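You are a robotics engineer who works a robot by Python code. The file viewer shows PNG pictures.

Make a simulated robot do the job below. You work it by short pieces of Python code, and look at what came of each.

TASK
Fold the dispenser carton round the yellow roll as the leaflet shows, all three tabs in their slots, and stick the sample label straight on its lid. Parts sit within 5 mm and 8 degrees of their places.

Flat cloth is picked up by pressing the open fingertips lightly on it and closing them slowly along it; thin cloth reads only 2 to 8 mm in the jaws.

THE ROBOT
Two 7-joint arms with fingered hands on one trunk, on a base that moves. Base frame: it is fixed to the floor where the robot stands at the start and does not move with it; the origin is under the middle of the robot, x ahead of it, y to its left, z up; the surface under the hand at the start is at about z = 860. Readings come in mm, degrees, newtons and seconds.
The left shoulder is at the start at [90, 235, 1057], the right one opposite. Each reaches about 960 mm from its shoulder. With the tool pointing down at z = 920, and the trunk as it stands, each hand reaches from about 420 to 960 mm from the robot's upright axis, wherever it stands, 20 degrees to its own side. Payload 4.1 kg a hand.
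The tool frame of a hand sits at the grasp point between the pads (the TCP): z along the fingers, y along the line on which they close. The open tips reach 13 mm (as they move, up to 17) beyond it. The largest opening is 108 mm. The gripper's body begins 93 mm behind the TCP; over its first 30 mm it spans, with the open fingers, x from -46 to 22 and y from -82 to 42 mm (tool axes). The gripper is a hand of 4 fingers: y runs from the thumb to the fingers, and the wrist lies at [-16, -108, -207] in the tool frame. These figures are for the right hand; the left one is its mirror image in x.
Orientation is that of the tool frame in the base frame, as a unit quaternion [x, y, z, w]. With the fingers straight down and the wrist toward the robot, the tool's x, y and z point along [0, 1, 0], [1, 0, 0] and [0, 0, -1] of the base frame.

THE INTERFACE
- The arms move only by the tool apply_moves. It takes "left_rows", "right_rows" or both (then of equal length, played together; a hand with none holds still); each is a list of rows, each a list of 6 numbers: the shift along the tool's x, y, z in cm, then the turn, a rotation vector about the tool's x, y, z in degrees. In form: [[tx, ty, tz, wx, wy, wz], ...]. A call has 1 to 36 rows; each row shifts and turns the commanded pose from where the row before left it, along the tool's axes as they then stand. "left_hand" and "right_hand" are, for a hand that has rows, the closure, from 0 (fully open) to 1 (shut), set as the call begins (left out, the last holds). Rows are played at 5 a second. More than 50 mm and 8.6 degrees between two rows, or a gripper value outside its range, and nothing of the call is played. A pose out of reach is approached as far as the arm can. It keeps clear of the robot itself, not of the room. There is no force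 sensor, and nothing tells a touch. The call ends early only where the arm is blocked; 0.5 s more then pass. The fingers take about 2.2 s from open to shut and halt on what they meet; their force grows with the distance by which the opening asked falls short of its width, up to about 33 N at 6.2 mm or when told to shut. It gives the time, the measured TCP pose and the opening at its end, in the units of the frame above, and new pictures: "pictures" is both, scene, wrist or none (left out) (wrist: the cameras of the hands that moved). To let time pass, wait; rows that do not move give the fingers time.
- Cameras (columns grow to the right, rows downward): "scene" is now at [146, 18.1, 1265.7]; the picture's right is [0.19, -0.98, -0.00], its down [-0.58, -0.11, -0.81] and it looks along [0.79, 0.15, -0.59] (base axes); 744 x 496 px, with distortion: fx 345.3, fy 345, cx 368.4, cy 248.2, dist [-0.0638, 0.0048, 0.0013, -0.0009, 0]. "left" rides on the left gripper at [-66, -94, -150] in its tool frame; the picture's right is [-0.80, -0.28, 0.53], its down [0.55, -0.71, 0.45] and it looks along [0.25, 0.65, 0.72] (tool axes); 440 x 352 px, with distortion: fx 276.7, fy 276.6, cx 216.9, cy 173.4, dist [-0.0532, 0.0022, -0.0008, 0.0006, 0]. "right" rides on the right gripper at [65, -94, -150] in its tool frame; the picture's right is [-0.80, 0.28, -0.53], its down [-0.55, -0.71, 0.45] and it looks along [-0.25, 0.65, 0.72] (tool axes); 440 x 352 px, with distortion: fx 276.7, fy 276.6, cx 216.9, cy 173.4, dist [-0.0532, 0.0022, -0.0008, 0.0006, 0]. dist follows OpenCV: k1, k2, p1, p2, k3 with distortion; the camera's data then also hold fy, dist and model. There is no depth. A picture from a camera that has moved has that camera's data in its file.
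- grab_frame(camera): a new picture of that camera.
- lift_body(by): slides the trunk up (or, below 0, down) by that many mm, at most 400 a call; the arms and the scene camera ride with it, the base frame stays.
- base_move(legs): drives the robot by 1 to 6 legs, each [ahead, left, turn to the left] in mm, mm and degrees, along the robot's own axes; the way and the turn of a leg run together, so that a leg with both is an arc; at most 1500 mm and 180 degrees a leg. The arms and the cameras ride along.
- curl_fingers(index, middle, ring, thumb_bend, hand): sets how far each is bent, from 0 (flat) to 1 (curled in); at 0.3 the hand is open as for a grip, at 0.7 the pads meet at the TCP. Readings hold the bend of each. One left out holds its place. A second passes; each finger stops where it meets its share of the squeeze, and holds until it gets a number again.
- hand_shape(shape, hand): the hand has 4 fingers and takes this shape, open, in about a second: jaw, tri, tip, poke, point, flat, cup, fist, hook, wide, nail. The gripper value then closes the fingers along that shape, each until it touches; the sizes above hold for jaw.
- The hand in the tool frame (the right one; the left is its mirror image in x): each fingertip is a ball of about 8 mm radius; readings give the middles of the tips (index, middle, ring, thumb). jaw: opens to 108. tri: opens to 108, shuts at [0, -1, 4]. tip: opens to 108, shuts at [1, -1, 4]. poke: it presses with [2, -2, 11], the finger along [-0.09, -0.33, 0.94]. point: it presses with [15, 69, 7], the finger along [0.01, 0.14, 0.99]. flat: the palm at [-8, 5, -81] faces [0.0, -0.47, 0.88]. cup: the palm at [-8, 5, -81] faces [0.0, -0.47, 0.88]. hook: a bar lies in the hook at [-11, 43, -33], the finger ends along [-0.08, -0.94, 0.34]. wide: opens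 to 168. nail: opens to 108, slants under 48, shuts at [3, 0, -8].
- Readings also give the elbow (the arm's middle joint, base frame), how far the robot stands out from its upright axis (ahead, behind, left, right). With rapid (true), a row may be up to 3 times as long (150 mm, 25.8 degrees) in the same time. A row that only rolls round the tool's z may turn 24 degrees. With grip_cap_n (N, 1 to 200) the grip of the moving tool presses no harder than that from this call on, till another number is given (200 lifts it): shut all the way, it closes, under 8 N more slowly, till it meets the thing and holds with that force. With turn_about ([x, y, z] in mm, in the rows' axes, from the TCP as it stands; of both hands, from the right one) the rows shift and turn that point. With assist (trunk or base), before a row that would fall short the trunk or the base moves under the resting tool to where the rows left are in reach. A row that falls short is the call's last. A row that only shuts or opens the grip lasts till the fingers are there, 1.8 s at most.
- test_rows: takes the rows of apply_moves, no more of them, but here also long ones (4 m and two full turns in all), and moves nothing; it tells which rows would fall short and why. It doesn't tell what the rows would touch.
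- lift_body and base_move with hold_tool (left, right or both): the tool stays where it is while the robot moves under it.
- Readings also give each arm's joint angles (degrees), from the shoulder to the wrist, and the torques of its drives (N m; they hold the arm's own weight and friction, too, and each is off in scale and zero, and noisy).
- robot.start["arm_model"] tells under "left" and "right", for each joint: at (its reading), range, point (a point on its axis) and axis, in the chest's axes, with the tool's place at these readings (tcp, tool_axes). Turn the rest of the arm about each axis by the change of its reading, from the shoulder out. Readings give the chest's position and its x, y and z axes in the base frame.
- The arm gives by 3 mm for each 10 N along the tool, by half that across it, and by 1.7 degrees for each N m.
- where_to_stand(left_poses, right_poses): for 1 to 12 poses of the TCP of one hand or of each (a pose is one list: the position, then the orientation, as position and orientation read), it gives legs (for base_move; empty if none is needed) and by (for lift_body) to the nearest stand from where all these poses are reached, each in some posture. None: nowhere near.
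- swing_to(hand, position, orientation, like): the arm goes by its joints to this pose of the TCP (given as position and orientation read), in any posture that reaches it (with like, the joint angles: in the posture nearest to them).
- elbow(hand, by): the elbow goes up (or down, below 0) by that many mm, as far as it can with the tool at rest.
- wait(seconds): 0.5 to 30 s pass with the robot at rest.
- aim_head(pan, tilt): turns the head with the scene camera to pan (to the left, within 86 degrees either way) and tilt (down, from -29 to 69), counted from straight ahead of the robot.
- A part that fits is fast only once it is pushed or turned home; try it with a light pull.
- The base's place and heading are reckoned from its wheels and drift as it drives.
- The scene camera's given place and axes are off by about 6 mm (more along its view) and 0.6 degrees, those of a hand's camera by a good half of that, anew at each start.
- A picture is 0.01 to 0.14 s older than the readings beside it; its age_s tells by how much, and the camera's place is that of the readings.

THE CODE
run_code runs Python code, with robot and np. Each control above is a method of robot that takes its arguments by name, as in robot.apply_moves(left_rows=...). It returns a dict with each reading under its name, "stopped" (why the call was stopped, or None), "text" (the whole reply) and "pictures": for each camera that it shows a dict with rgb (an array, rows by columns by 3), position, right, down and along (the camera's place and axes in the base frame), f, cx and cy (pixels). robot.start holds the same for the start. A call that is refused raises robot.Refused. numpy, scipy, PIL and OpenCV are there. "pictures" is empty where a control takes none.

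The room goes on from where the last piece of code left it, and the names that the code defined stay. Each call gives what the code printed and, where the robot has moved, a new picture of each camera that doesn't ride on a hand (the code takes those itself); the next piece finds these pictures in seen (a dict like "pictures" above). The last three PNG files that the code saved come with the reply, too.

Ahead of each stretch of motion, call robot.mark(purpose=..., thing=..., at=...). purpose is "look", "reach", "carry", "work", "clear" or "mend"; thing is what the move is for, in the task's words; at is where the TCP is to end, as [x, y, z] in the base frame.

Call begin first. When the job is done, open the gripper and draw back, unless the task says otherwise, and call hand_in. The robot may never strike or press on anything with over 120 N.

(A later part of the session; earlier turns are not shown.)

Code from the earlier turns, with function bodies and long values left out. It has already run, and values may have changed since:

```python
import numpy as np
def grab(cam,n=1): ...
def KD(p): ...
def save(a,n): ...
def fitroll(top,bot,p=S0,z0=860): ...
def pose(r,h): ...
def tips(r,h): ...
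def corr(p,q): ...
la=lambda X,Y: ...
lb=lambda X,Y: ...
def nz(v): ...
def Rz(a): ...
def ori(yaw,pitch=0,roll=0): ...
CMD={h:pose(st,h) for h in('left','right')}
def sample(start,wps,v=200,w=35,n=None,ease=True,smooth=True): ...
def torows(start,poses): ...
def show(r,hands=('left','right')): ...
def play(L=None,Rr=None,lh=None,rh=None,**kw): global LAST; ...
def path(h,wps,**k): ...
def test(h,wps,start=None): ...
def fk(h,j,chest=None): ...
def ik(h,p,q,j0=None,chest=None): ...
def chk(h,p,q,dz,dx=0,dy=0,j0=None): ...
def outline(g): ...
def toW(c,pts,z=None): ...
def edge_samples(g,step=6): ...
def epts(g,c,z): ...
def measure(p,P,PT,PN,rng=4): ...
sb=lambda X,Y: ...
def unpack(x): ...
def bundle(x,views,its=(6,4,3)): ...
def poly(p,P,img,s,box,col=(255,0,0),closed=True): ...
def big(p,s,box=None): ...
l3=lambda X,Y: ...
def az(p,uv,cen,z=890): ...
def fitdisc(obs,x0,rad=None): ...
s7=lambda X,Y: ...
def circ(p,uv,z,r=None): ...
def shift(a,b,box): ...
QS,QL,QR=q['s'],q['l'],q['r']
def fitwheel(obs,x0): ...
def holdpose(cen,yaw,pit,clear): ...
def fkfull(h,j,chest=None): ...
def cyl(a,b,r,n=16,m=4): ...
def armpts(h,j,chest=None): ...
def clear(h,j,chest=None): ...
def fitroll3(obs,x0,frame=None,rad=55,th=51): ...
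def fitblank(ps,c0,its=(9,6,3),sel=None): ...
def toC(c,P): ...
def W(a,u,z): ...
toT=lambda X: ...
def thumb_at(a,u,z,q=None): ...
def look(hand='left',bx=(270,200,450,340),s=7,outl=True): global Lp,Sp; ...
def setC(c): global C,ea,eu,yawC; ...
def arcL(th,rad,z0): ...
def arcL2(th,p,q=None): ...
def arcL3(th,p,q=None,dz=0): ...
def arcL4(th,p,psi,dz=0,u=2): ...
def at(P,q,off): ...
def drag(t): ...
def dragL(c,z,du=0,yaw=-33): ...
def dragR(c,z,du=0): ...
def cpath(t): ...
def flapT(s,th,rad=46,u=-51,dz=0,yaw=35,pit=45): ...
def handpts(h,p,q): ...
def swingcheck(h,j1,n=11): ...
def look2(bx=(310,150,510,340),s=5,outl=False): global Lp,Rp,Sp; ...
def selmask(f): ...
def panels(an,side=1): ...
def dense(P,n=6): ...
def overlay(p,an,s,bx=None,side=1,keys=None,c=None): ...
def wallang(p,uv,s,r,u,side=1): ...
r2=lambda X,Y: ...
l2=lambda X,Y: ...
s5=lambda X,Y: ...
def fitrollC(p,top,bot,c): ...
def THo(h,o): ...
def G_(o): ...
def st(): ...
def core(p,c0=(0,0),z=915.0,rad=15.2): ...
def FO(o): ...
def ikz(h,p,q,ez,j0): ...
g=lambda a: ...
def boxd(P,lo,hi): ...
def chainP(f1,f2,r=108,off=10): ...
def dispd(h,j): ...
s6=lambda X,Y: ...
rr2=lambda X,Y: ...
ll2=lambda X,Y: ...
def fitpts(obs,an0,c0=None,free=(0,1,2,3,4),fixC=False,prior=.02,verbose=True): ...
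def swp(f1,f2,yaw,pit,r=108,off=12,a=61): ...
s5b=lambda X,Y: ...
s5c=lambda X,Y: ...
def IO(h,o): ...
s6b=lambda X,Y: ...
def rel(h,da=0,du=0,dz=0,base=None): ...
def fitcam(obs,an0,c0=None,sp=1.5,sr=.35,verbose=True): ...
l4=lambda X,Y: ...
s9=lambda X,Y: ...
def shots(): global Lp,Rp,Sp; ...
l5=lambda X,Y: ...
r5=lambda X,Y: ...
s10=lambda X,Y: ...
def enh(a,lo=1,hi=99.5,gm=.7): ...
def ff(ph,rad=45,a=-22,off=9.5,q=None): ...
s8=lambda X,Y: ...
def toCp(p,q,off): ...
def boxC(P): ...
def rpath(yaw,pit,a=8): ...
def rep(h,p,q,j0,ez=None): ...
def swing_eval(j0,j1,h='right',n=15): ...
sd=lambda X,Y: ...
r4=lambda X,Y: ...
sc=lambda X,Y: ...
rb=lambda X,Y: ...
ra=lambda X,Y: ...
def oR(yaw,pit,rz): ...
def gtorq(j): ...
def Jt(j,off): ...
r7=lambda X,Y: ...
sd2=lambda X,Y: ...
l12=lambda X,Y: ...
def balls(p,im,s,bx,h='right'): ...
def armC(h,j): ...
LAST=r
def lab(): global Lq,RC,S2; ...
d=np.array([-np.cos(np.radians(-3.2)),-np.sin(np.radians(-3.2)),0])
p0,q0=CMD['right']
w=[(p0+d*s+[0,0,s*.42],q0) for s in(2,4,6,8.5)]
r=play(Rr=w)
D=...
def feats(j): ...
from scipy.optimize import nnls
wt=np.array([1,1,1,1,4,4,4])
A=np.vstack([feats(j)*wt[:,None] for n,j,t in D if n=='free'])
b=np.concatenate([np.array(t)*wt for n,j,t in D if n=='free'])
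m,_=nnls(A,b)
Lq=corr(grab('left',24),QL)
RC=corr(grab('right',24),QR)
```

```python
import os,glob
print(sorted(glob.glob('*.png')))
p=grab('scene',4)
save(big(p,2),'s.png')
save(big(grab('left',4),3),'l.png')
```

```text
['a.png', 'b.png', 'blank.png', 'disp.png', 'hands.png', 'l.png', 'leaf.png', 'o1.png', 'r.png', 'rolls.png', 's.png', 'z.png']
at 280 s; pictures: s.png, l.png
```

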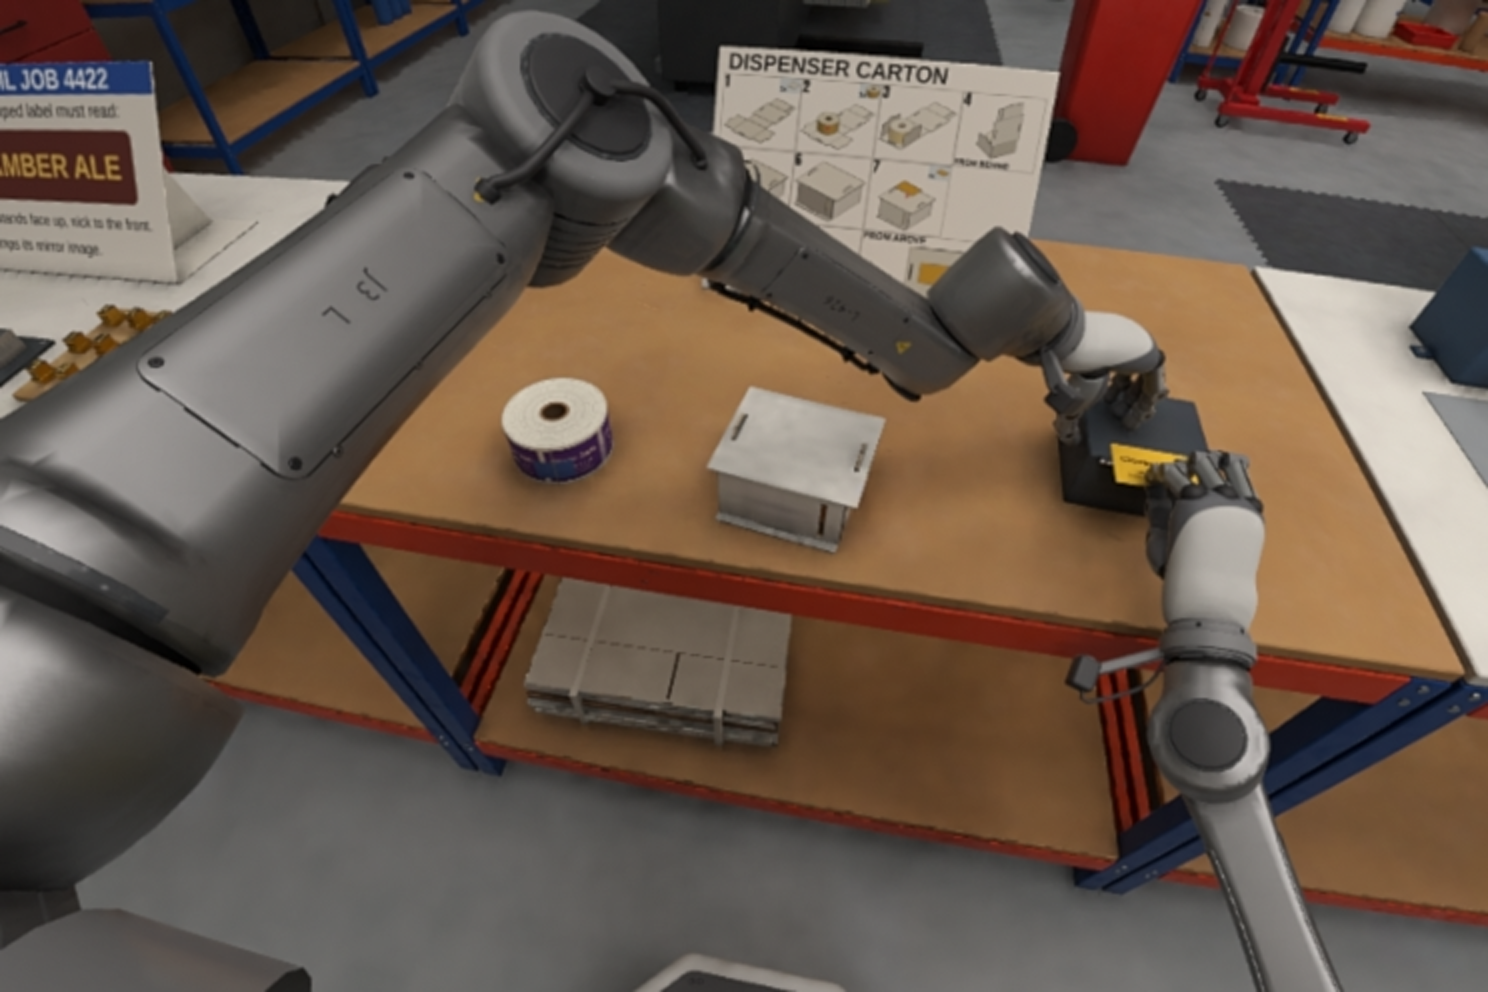

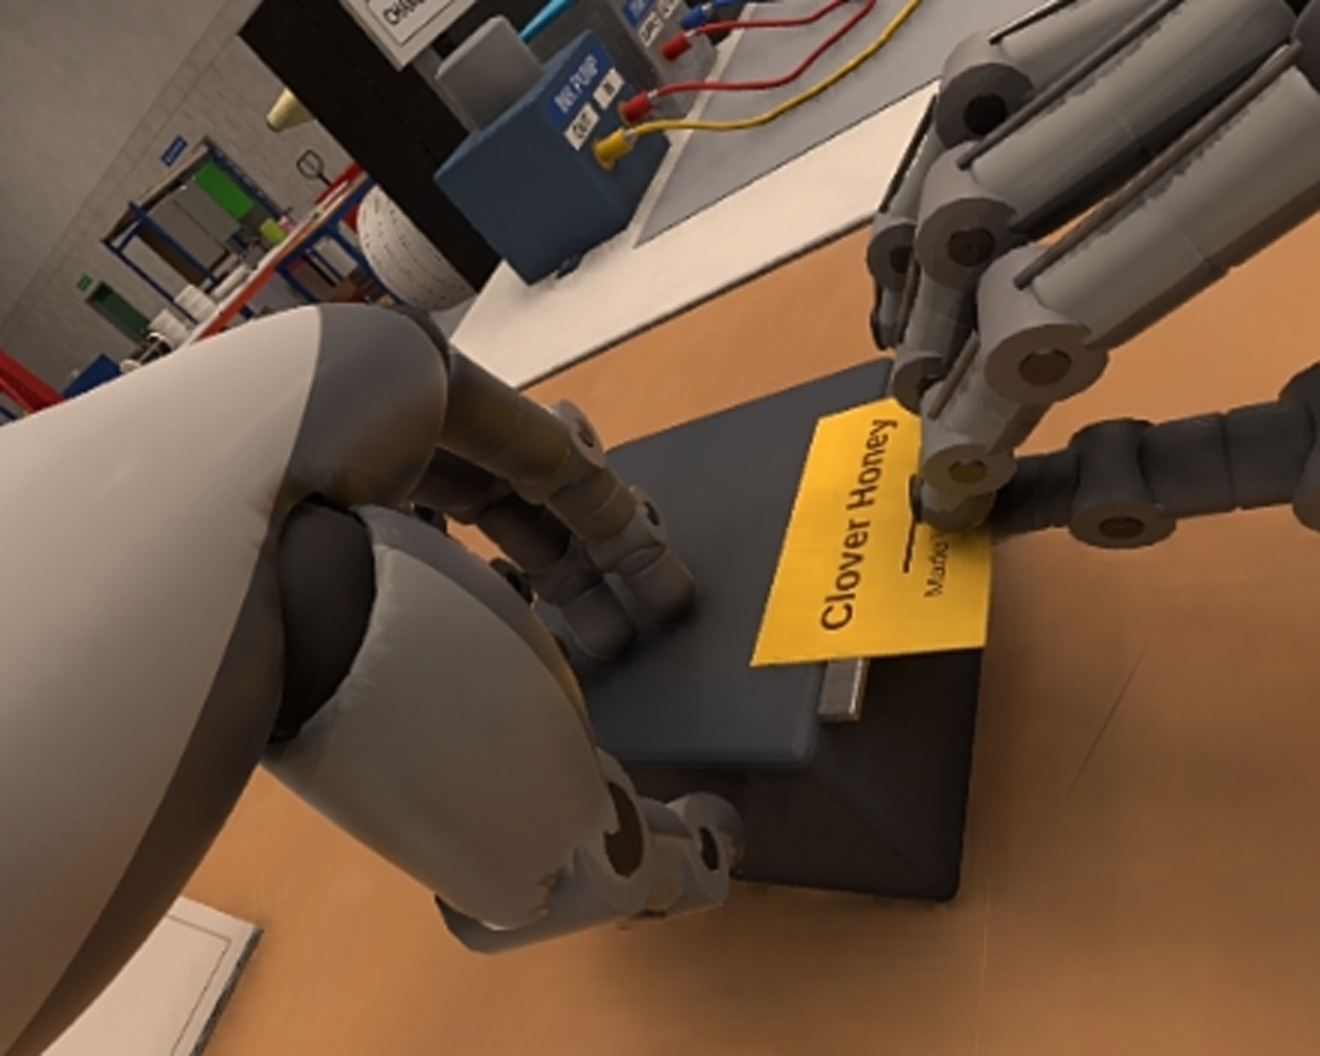

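View /tmp/leaf.png

```text
The path /tmp/leaf.png does not exist. Please provide a valid path.
```

```python
print(os.getcwd())
from PIL import Image
for n in ['leaf.png','disp.png']:
    im=Image.open(n); print(im.size); im.save('c_'+n)
```

```text
/workdir/runs/start0
(1540, 1155)
(1240, 960)
at 280 s; pictures: c_leaf.png, c_disp.png
```

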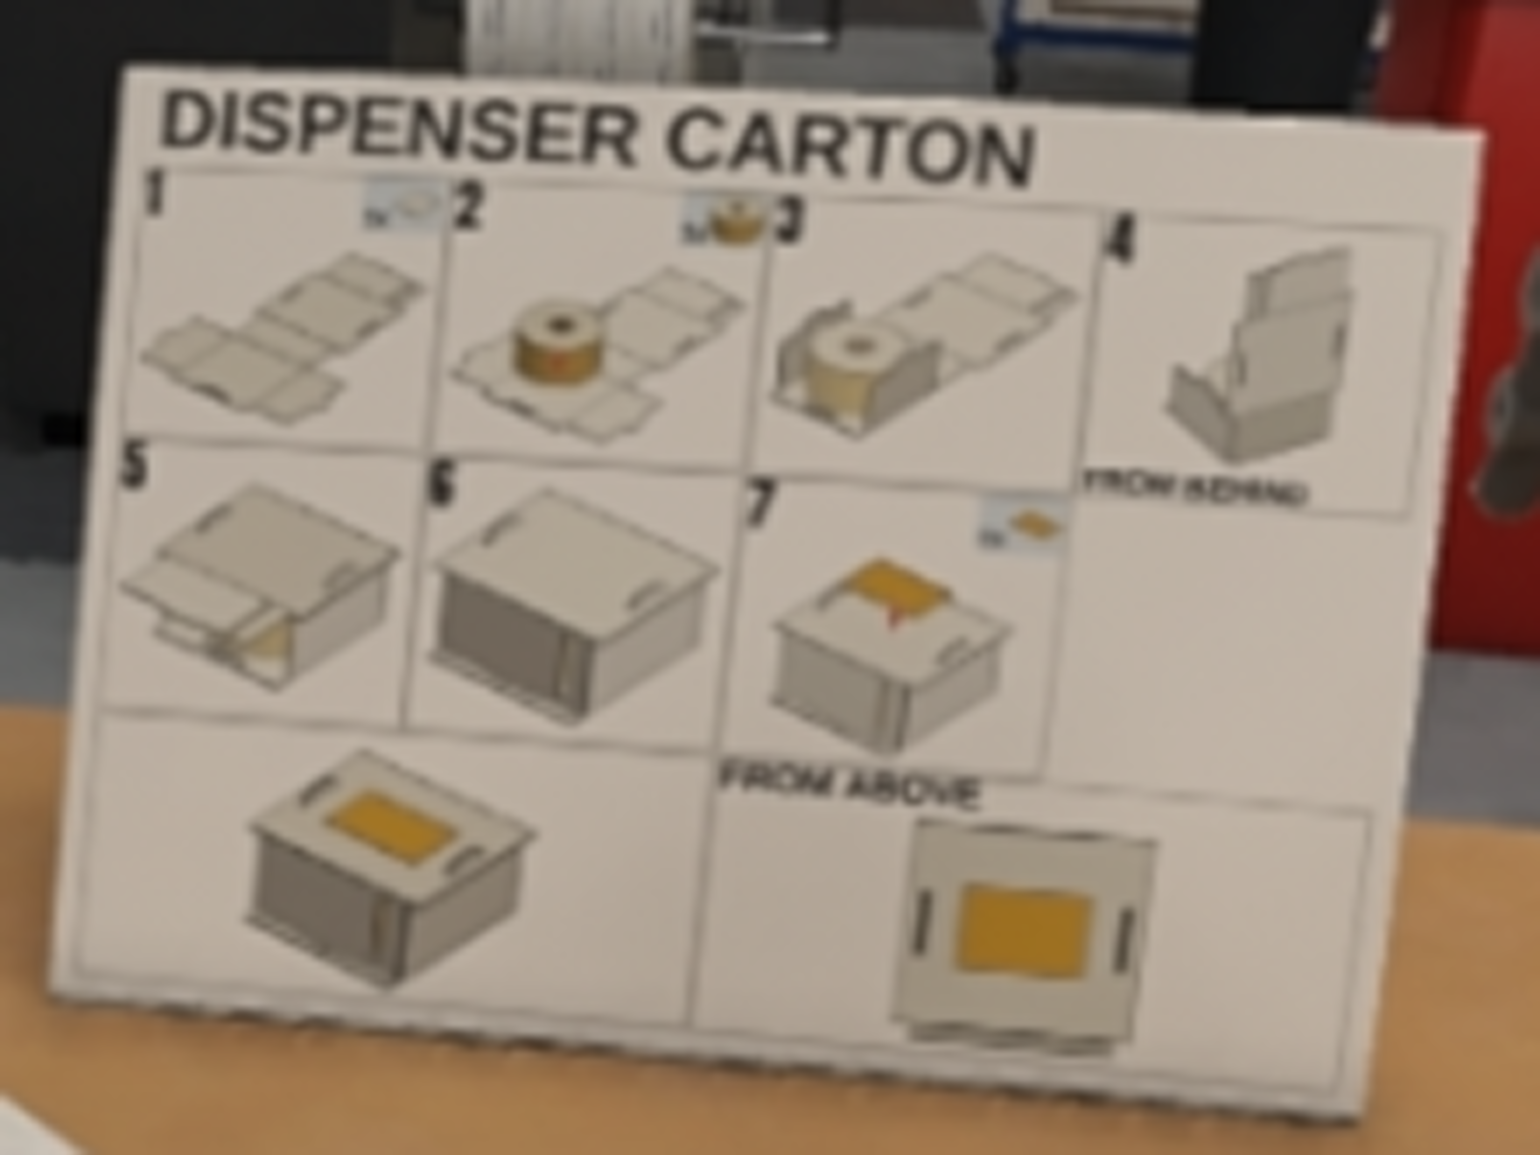

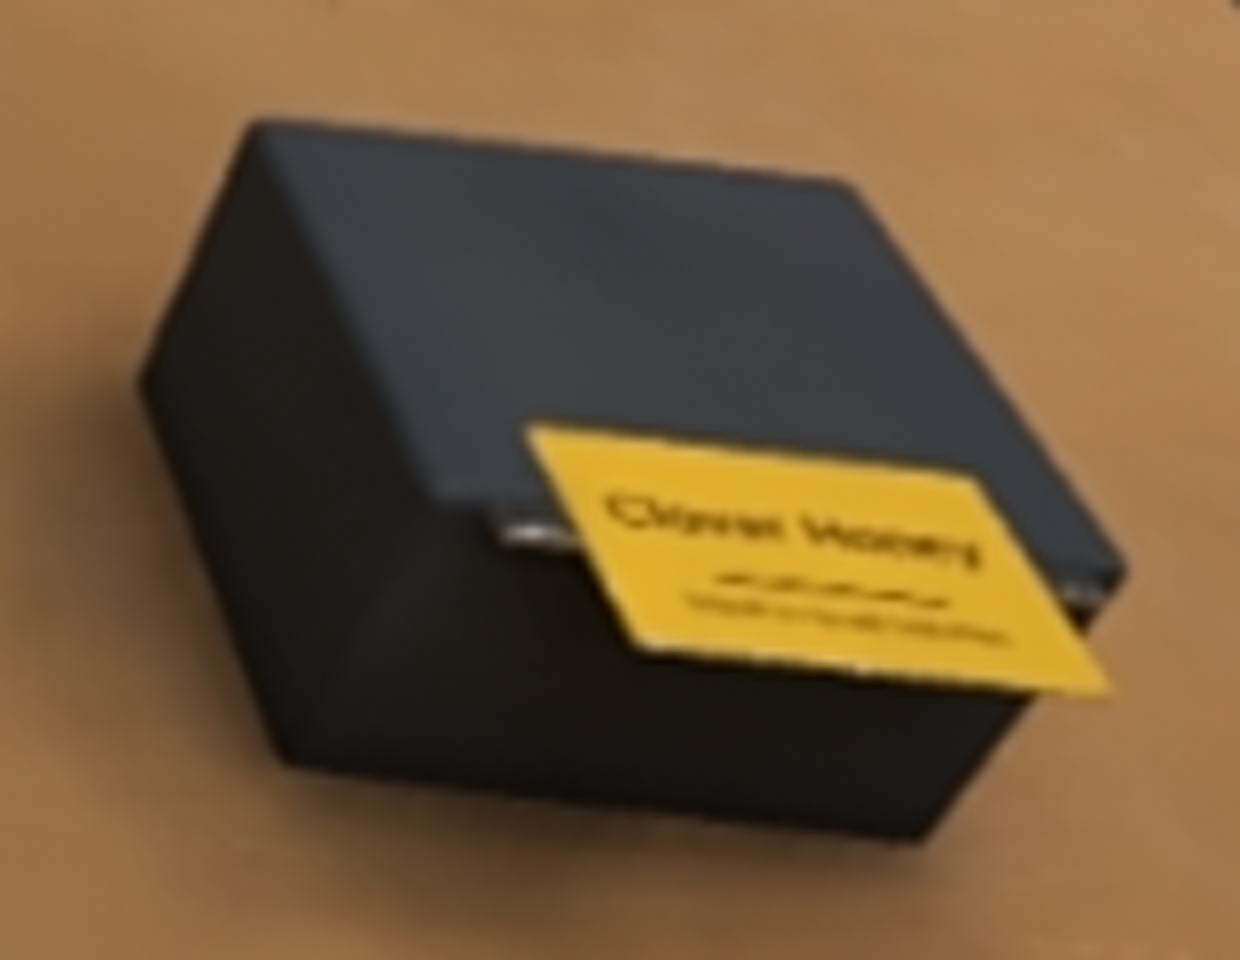

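```python
yl=-3.2
ul=np.array([np.cos(np.radians(yl)),np.sin(np.radians(yl)),0]); al=np.array([ul[1],-ul[0],0]); ez=np.array([0,0,1.])
HG=np.array([483.5,-288,935.3])+17*ul
PN=np.array([0,-0.5,3.5])
def peel(ang,d,pit=None,H=None):
    H=HG if H is None else H
    a=np.radians(ang); return at(H+d*(-np.cos(a)*ul+np.sin(a)*ez),ori(yl,90-ang if pit is None else pit),PN)
T=peel(20,6); print(T[0])
robot.mark(purpose='mend',thing='sample label',at=[float(x) for x in T[0]])
q=CMD['right'][1]; p0=CMD['right'][0]
mid=np.array([486,-287.1,940.4])
ps=[((p0+mid)/2,q),(mid,q),(mid,q),((mid+T[0])/2,T[1]),T,T]
r=play(Rr=ps,rh=G_(20))
print(r['right_fingertips'],r['right_shape'],tips(r,'right').round(1))
lab()
```

```text
[ 491.73107594 -288.46018859  939.01903767]
right [ 492.7 -288.2  941.3] err [1.  0.3 2.3] [ 0.5 -0.1 -0.1] open 22.3 jaw j [-2.7, 24.5, -10.3, 104.5, -99.4, -20.5, 119.8] elb [-51.5, -392.1, 846.9]
[[9.1, 16.6, 4.4], [-9.8, 16.8, 4.1], [-28.2, 25.5, 0.2], [-1.2, -21.9, 3.4]] jaw [[ 503.  -279.8  955.5]
 [ 501.7 -298.7  955.6]
 [ 499.9 -317.1  965. ]
 [ 488.4 -289.   919.5]]
at 282 s; pictures: scene, a.png, r.png
```

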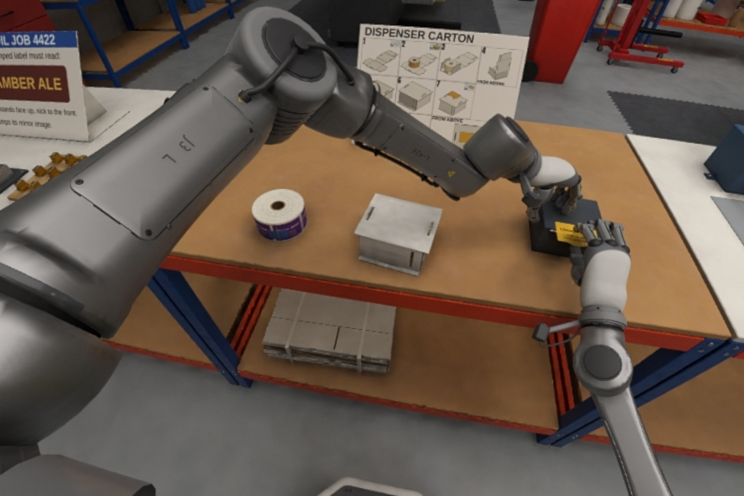

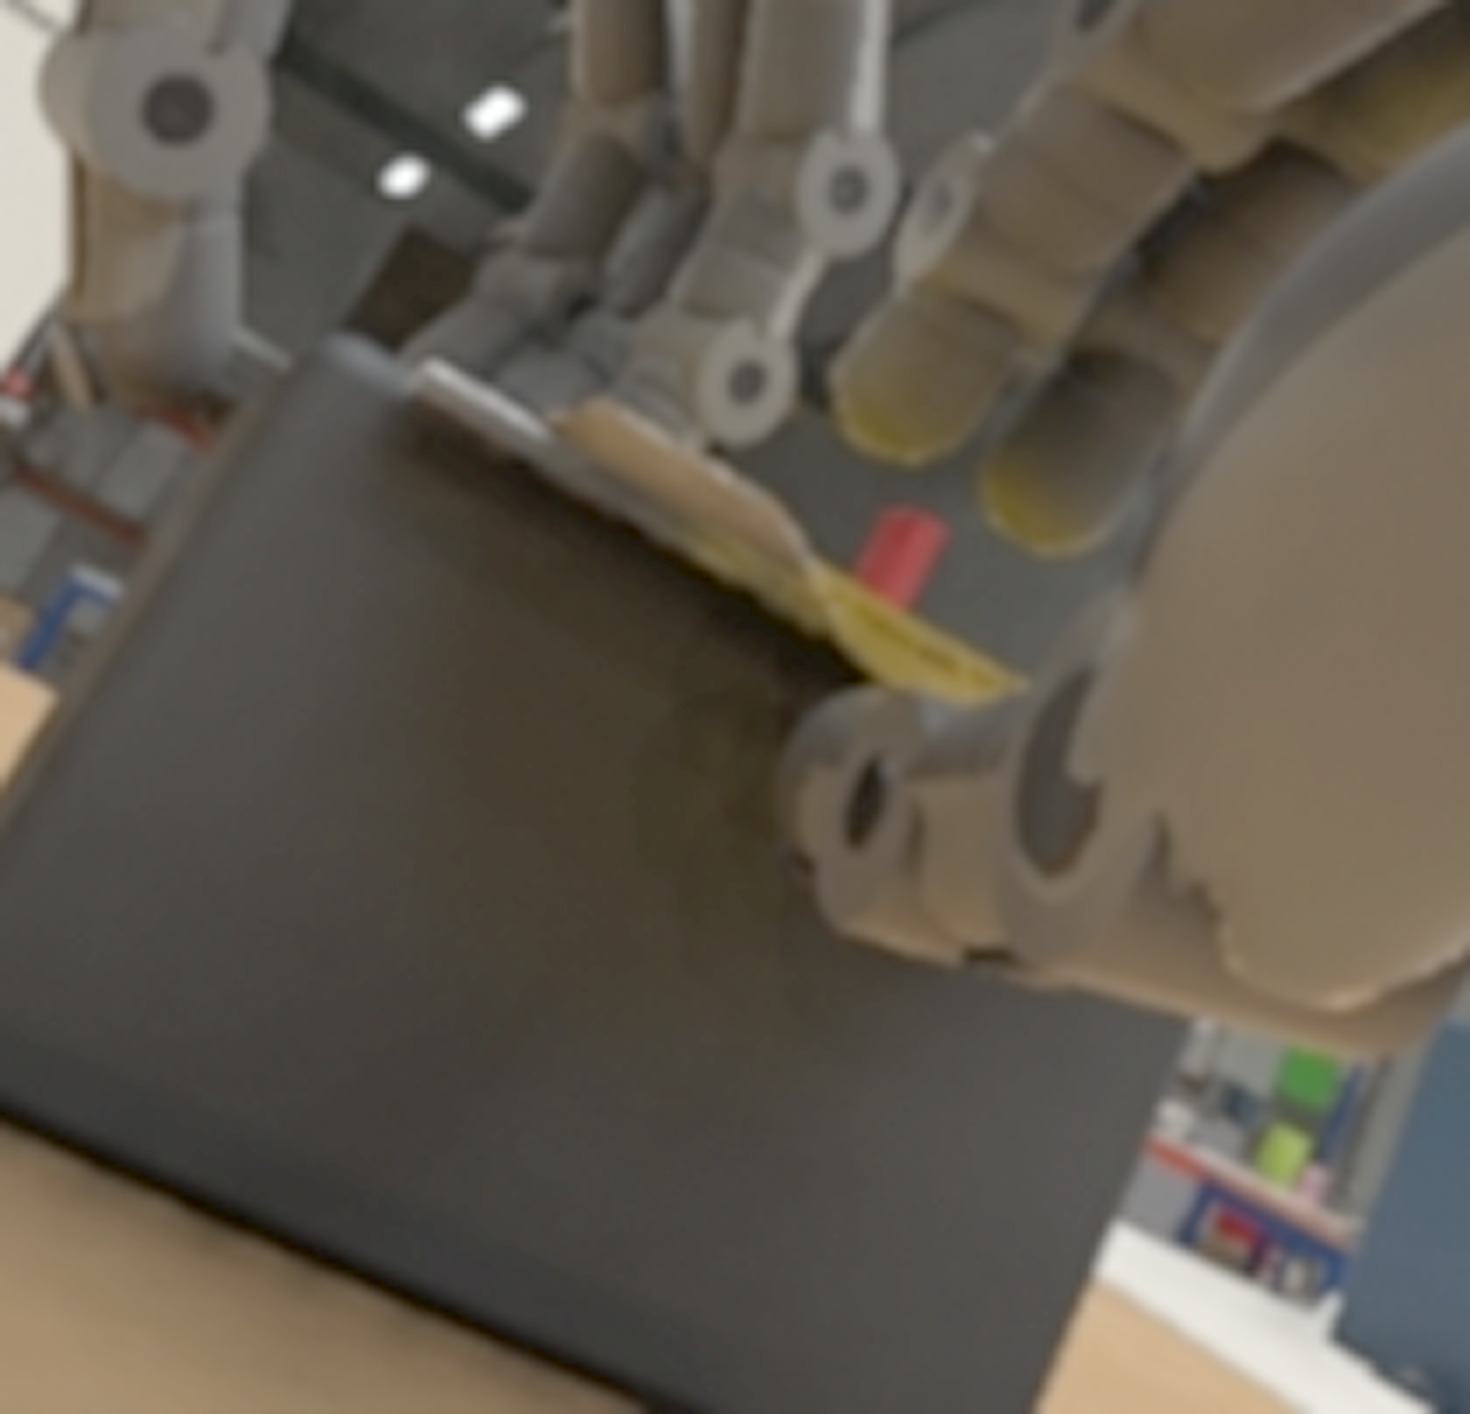

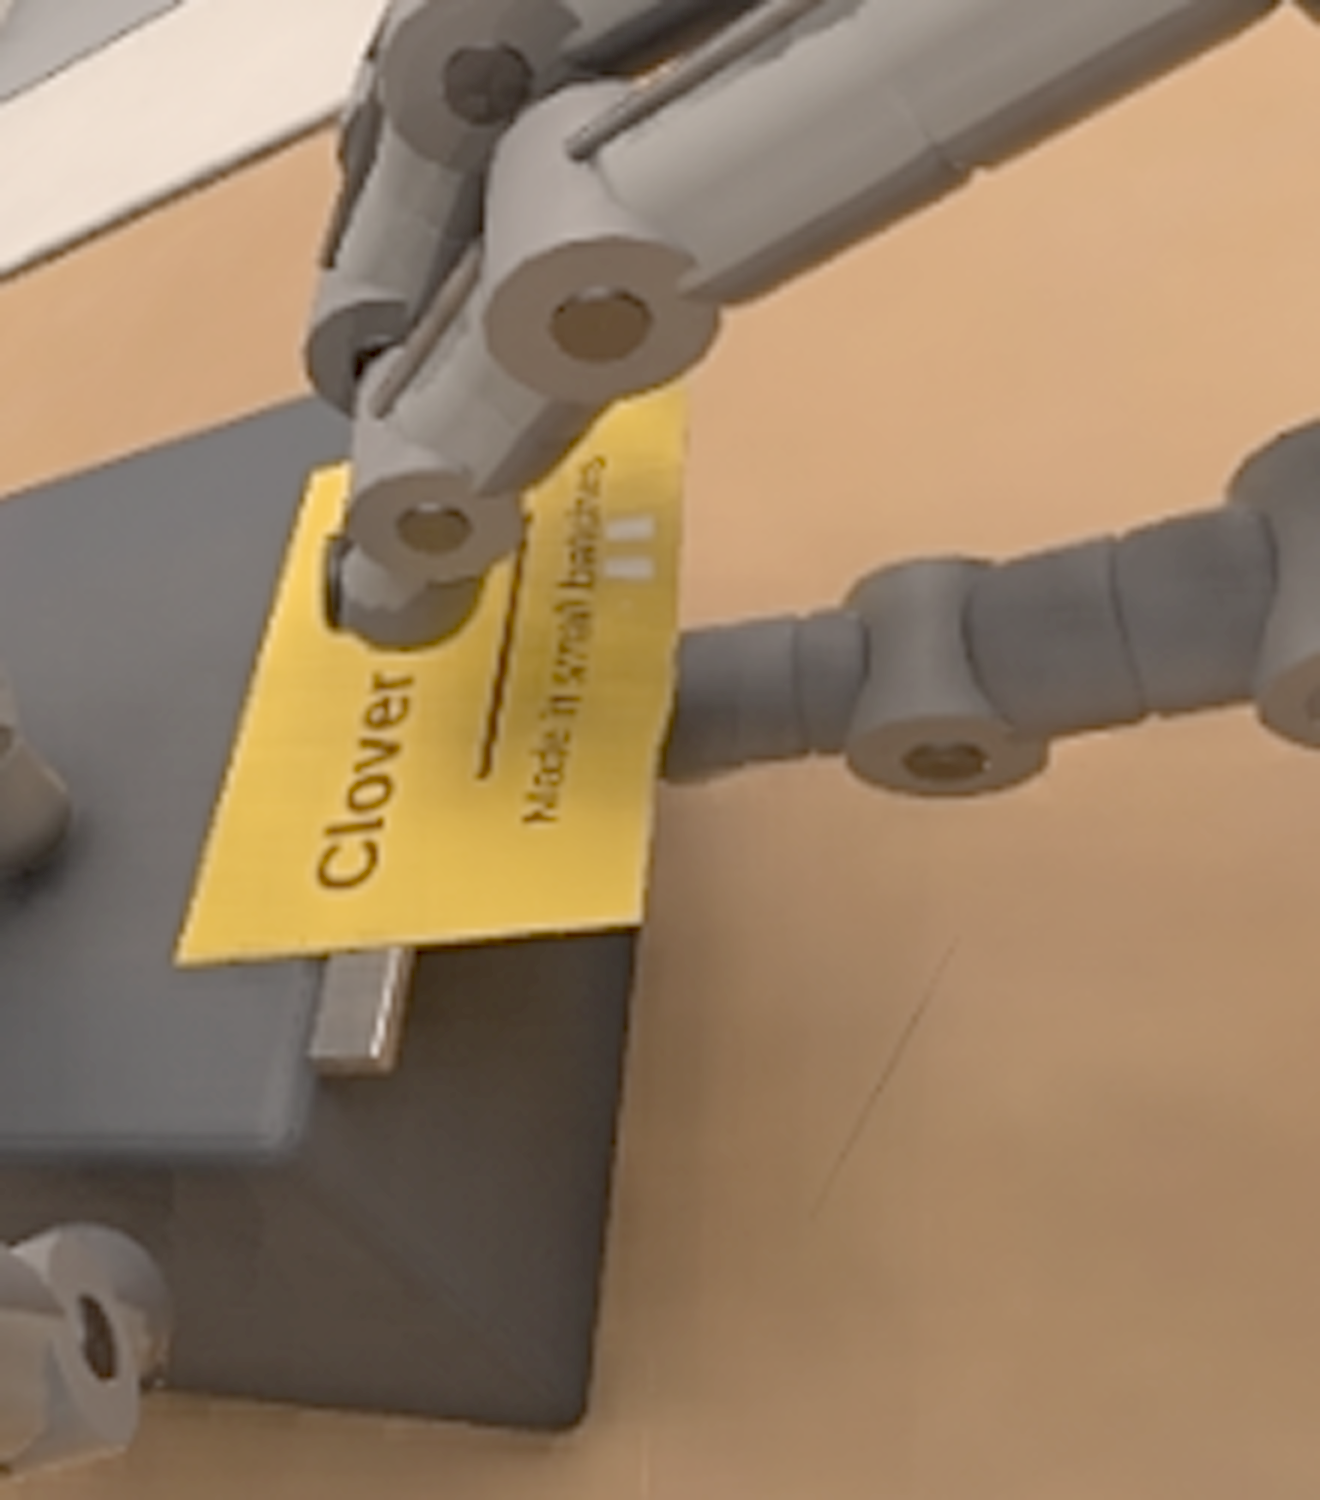

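```python
robot.mark(purpose='reach',thing='sample label',at=[float(x) for x in T[0]])
r=play(Rr=[T],rh=1,grip_cap_n=33)
print(r['right_fingertips'],r['right_shape'],tips(r,'right').round(1))
def force(r,off=PN):
    j=np.array(r['right_joint angles']); tq=np.array(r['right_joint torques'])
    res=tq-feats(j)@m
    J=Jt(j,off); return -np.linalg.lstsq(J*wt[:,None],res*wt,rcond=None)[0],res
try: print(force(r))
except Exception as e: print('err',e, np.shape(m), np.shape(feats(np.array(r['right_joint angles']))), np.shape(wt))
lab()
```

```text
right [ 490.7 -290.1  944.6] err [-1.  -1.6  5.6] [ 0.4 -0.4 -0.2] open 2.2 jaw j [-2.7, 24.6, -10.2, 104.7, -99.3, -20.6, 119.8] elb [-49.3, -396.6, 844.1]
[[8.0, 1.7, 4.5], [-10.0, 2.8, 4.0], [-28.2, 1.6, 0.7], [1.0, -7.9, 0.5]] jaw [[ 496.  -282.4  944.7]
 [ 494.8 -300.4  945.8]
 [ 490.2 -318.3  945.7]
 [ 488.6 -288.9  937. ]]
(array([-3.54429066, -1.93308438,  4.77683477]), array([-1.2795947 , -0.3535093 , -1.42817434, -2.19066625,  0.00931022,
        1.12331992, -0.21754283]))
at 283 s; pictures: scene, a.png, r.png
```

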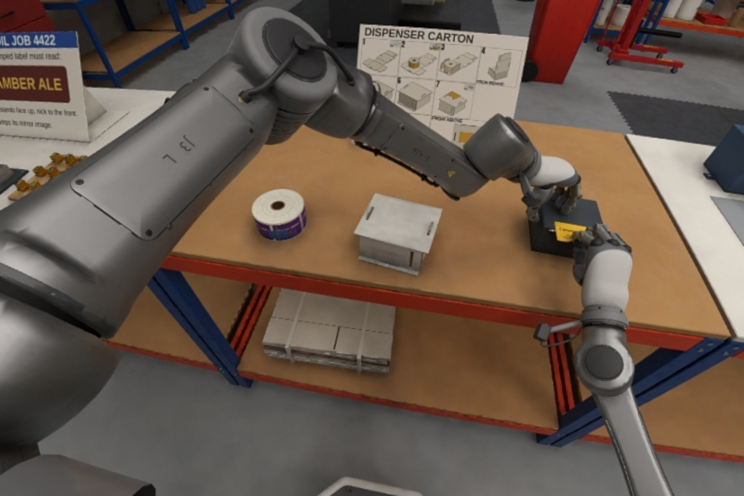

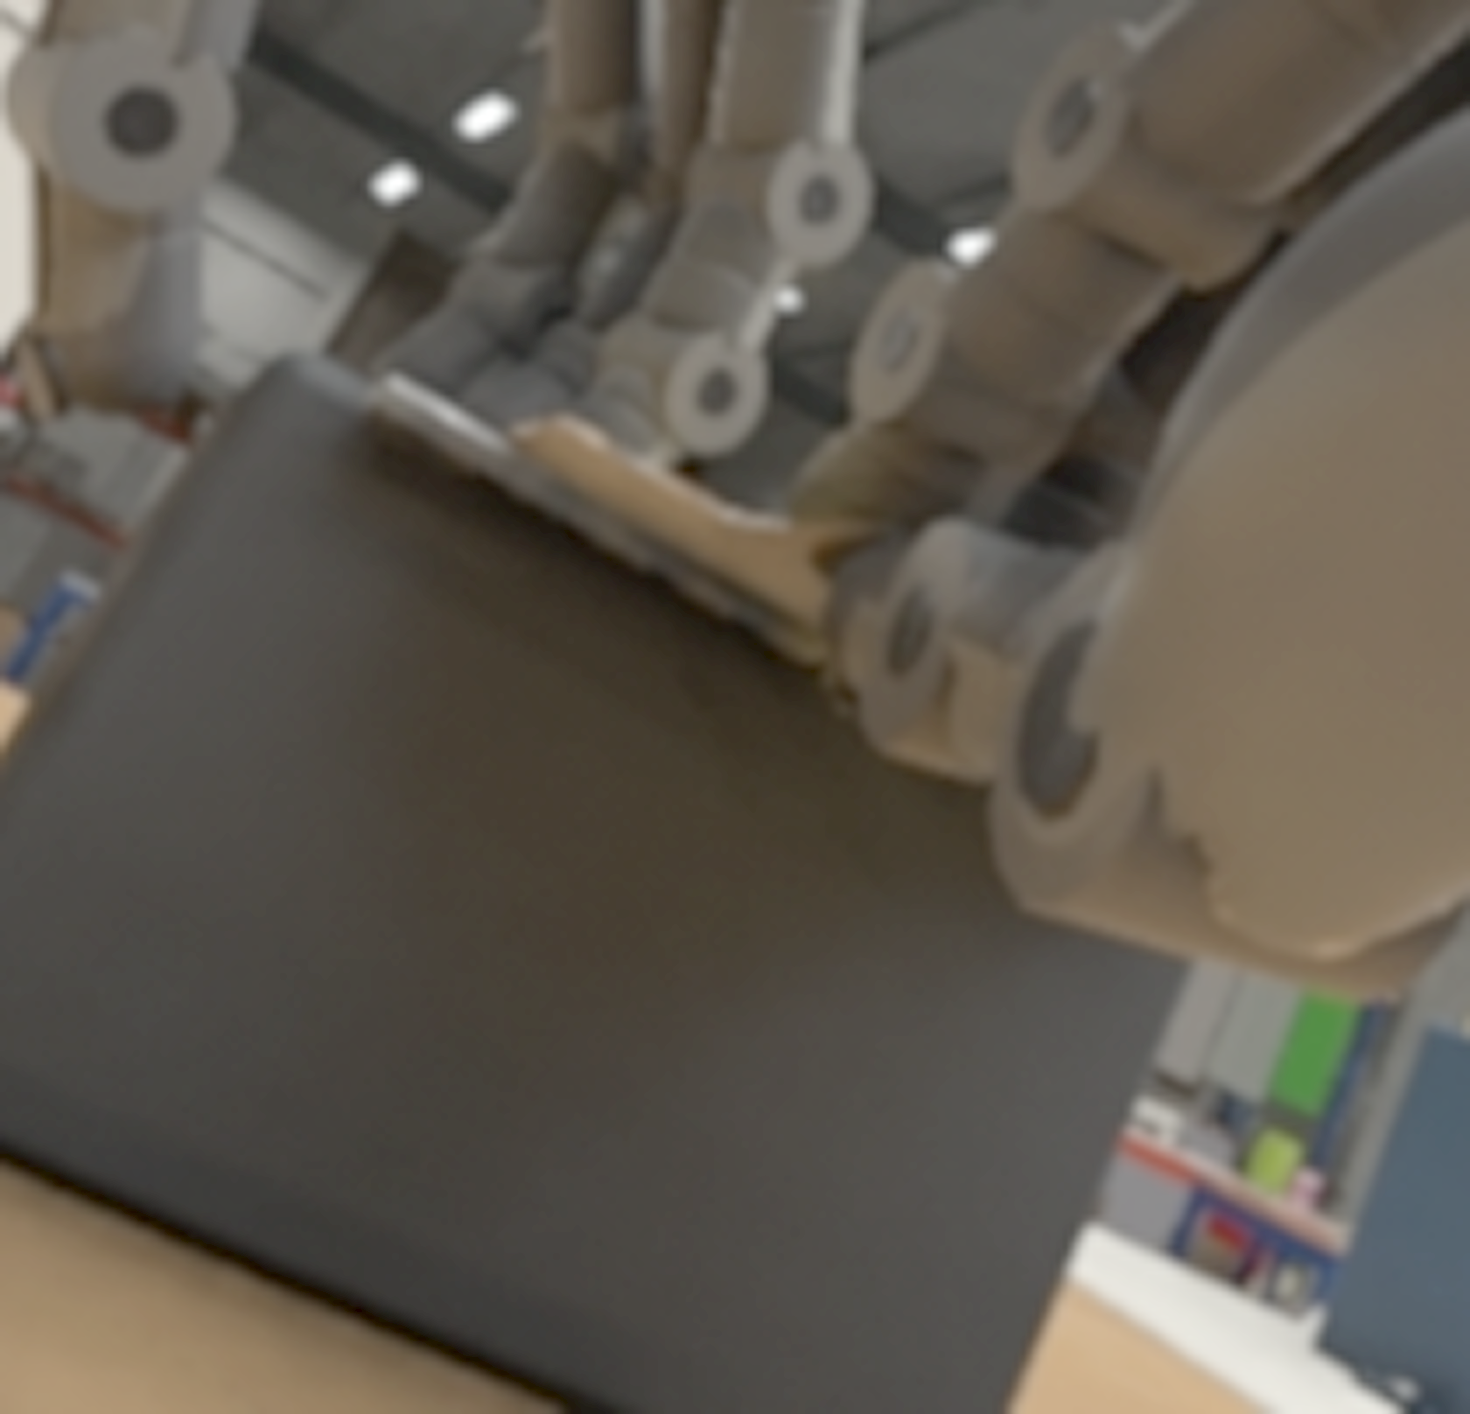

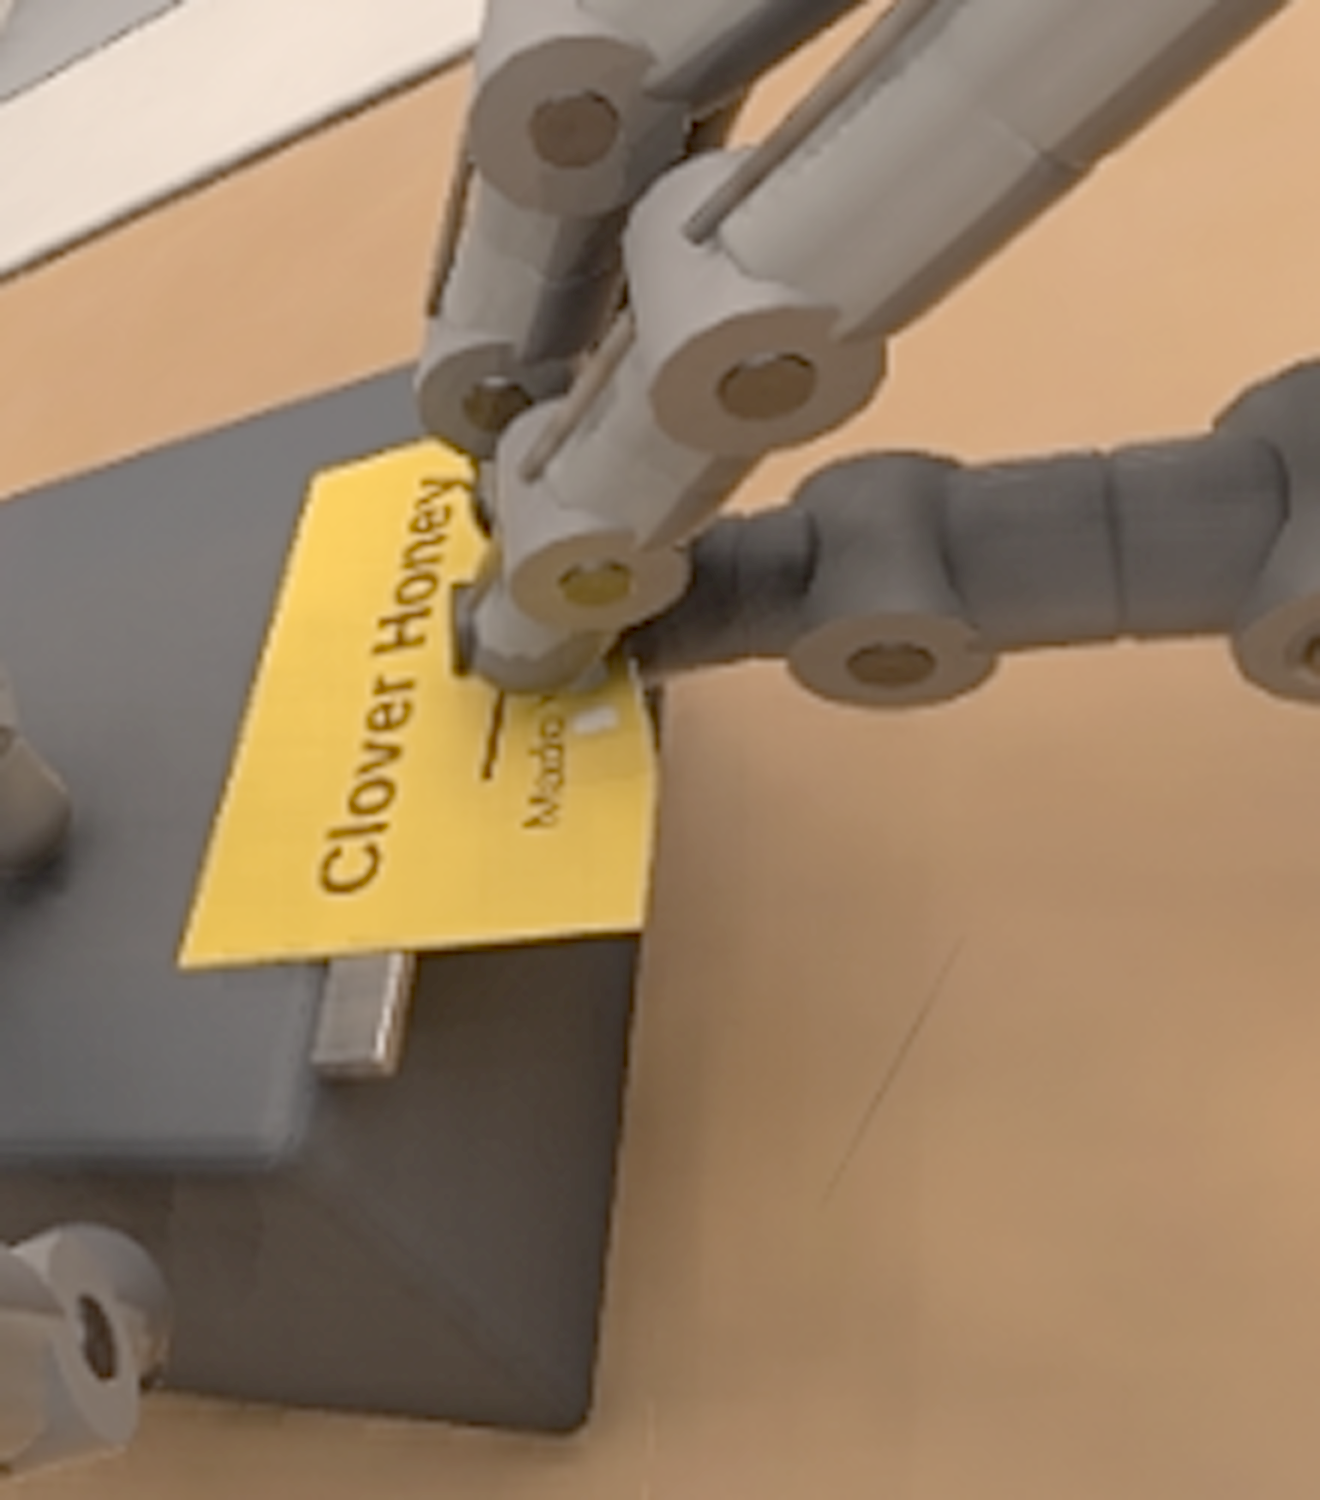

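```python
PN=np.array([0,-3,2.4])
pm=pose(LAST,'right'); PP=pm[0]+pm[1].apply(PN); print(PP)
T=at(PP+np.array([-2,0.3,5]),ori(yl,55),PN)
robot.mark(purpose='work',thing='sample label',at=[float(x) for x in T[0]])
r=play(Rr=path('right',[T],v=15,w=15))
def rep(r):
    print(r['right_fingertips'],tips(r,'right').round(1).tolist()); F,res=force(r,PN); print('F',F.round(1),res.round(2))
    pm=pose(r,'right'); print('pinch',(pm[0]+pm[1].apply(PN)).round(1),'left',r['left_position'])
rep(r); lab()
```

```text
[ 491.94994821 -290.14839716  940.96746821]
right [ 492.9 -289.8  948. ] err [ 3.2  0.  -1.8] [ 0.2 -0.2 -0.1] open 0.9 jaw j [1.2, 31.1, -20.7, 116.7, -44.5, -36.2, 69.7] elb [-27.5, -427.4, 866.0]
[[7.0, 1.6, 4.4], [-13.6, 1.2, 3.4], [-28.0, -1.2, -0.2], [1.0, -8.5, 1.1]] [[497.8, -283.1, 946.8], [495.6, -303.6, 947.0], [490.4, -317.7, 947.0], [489.0, -288.6, 940.4]]
F [12.2  1.9 -6.4] [-0.19  0.92  1.89  5.   -0.92 -0.05 -0.11]
pinch [ 493.2 -289.8  944.2] left [556.0, -244.3, 939.3]
at 285 s; pictures: scene, a.png, r.png
```

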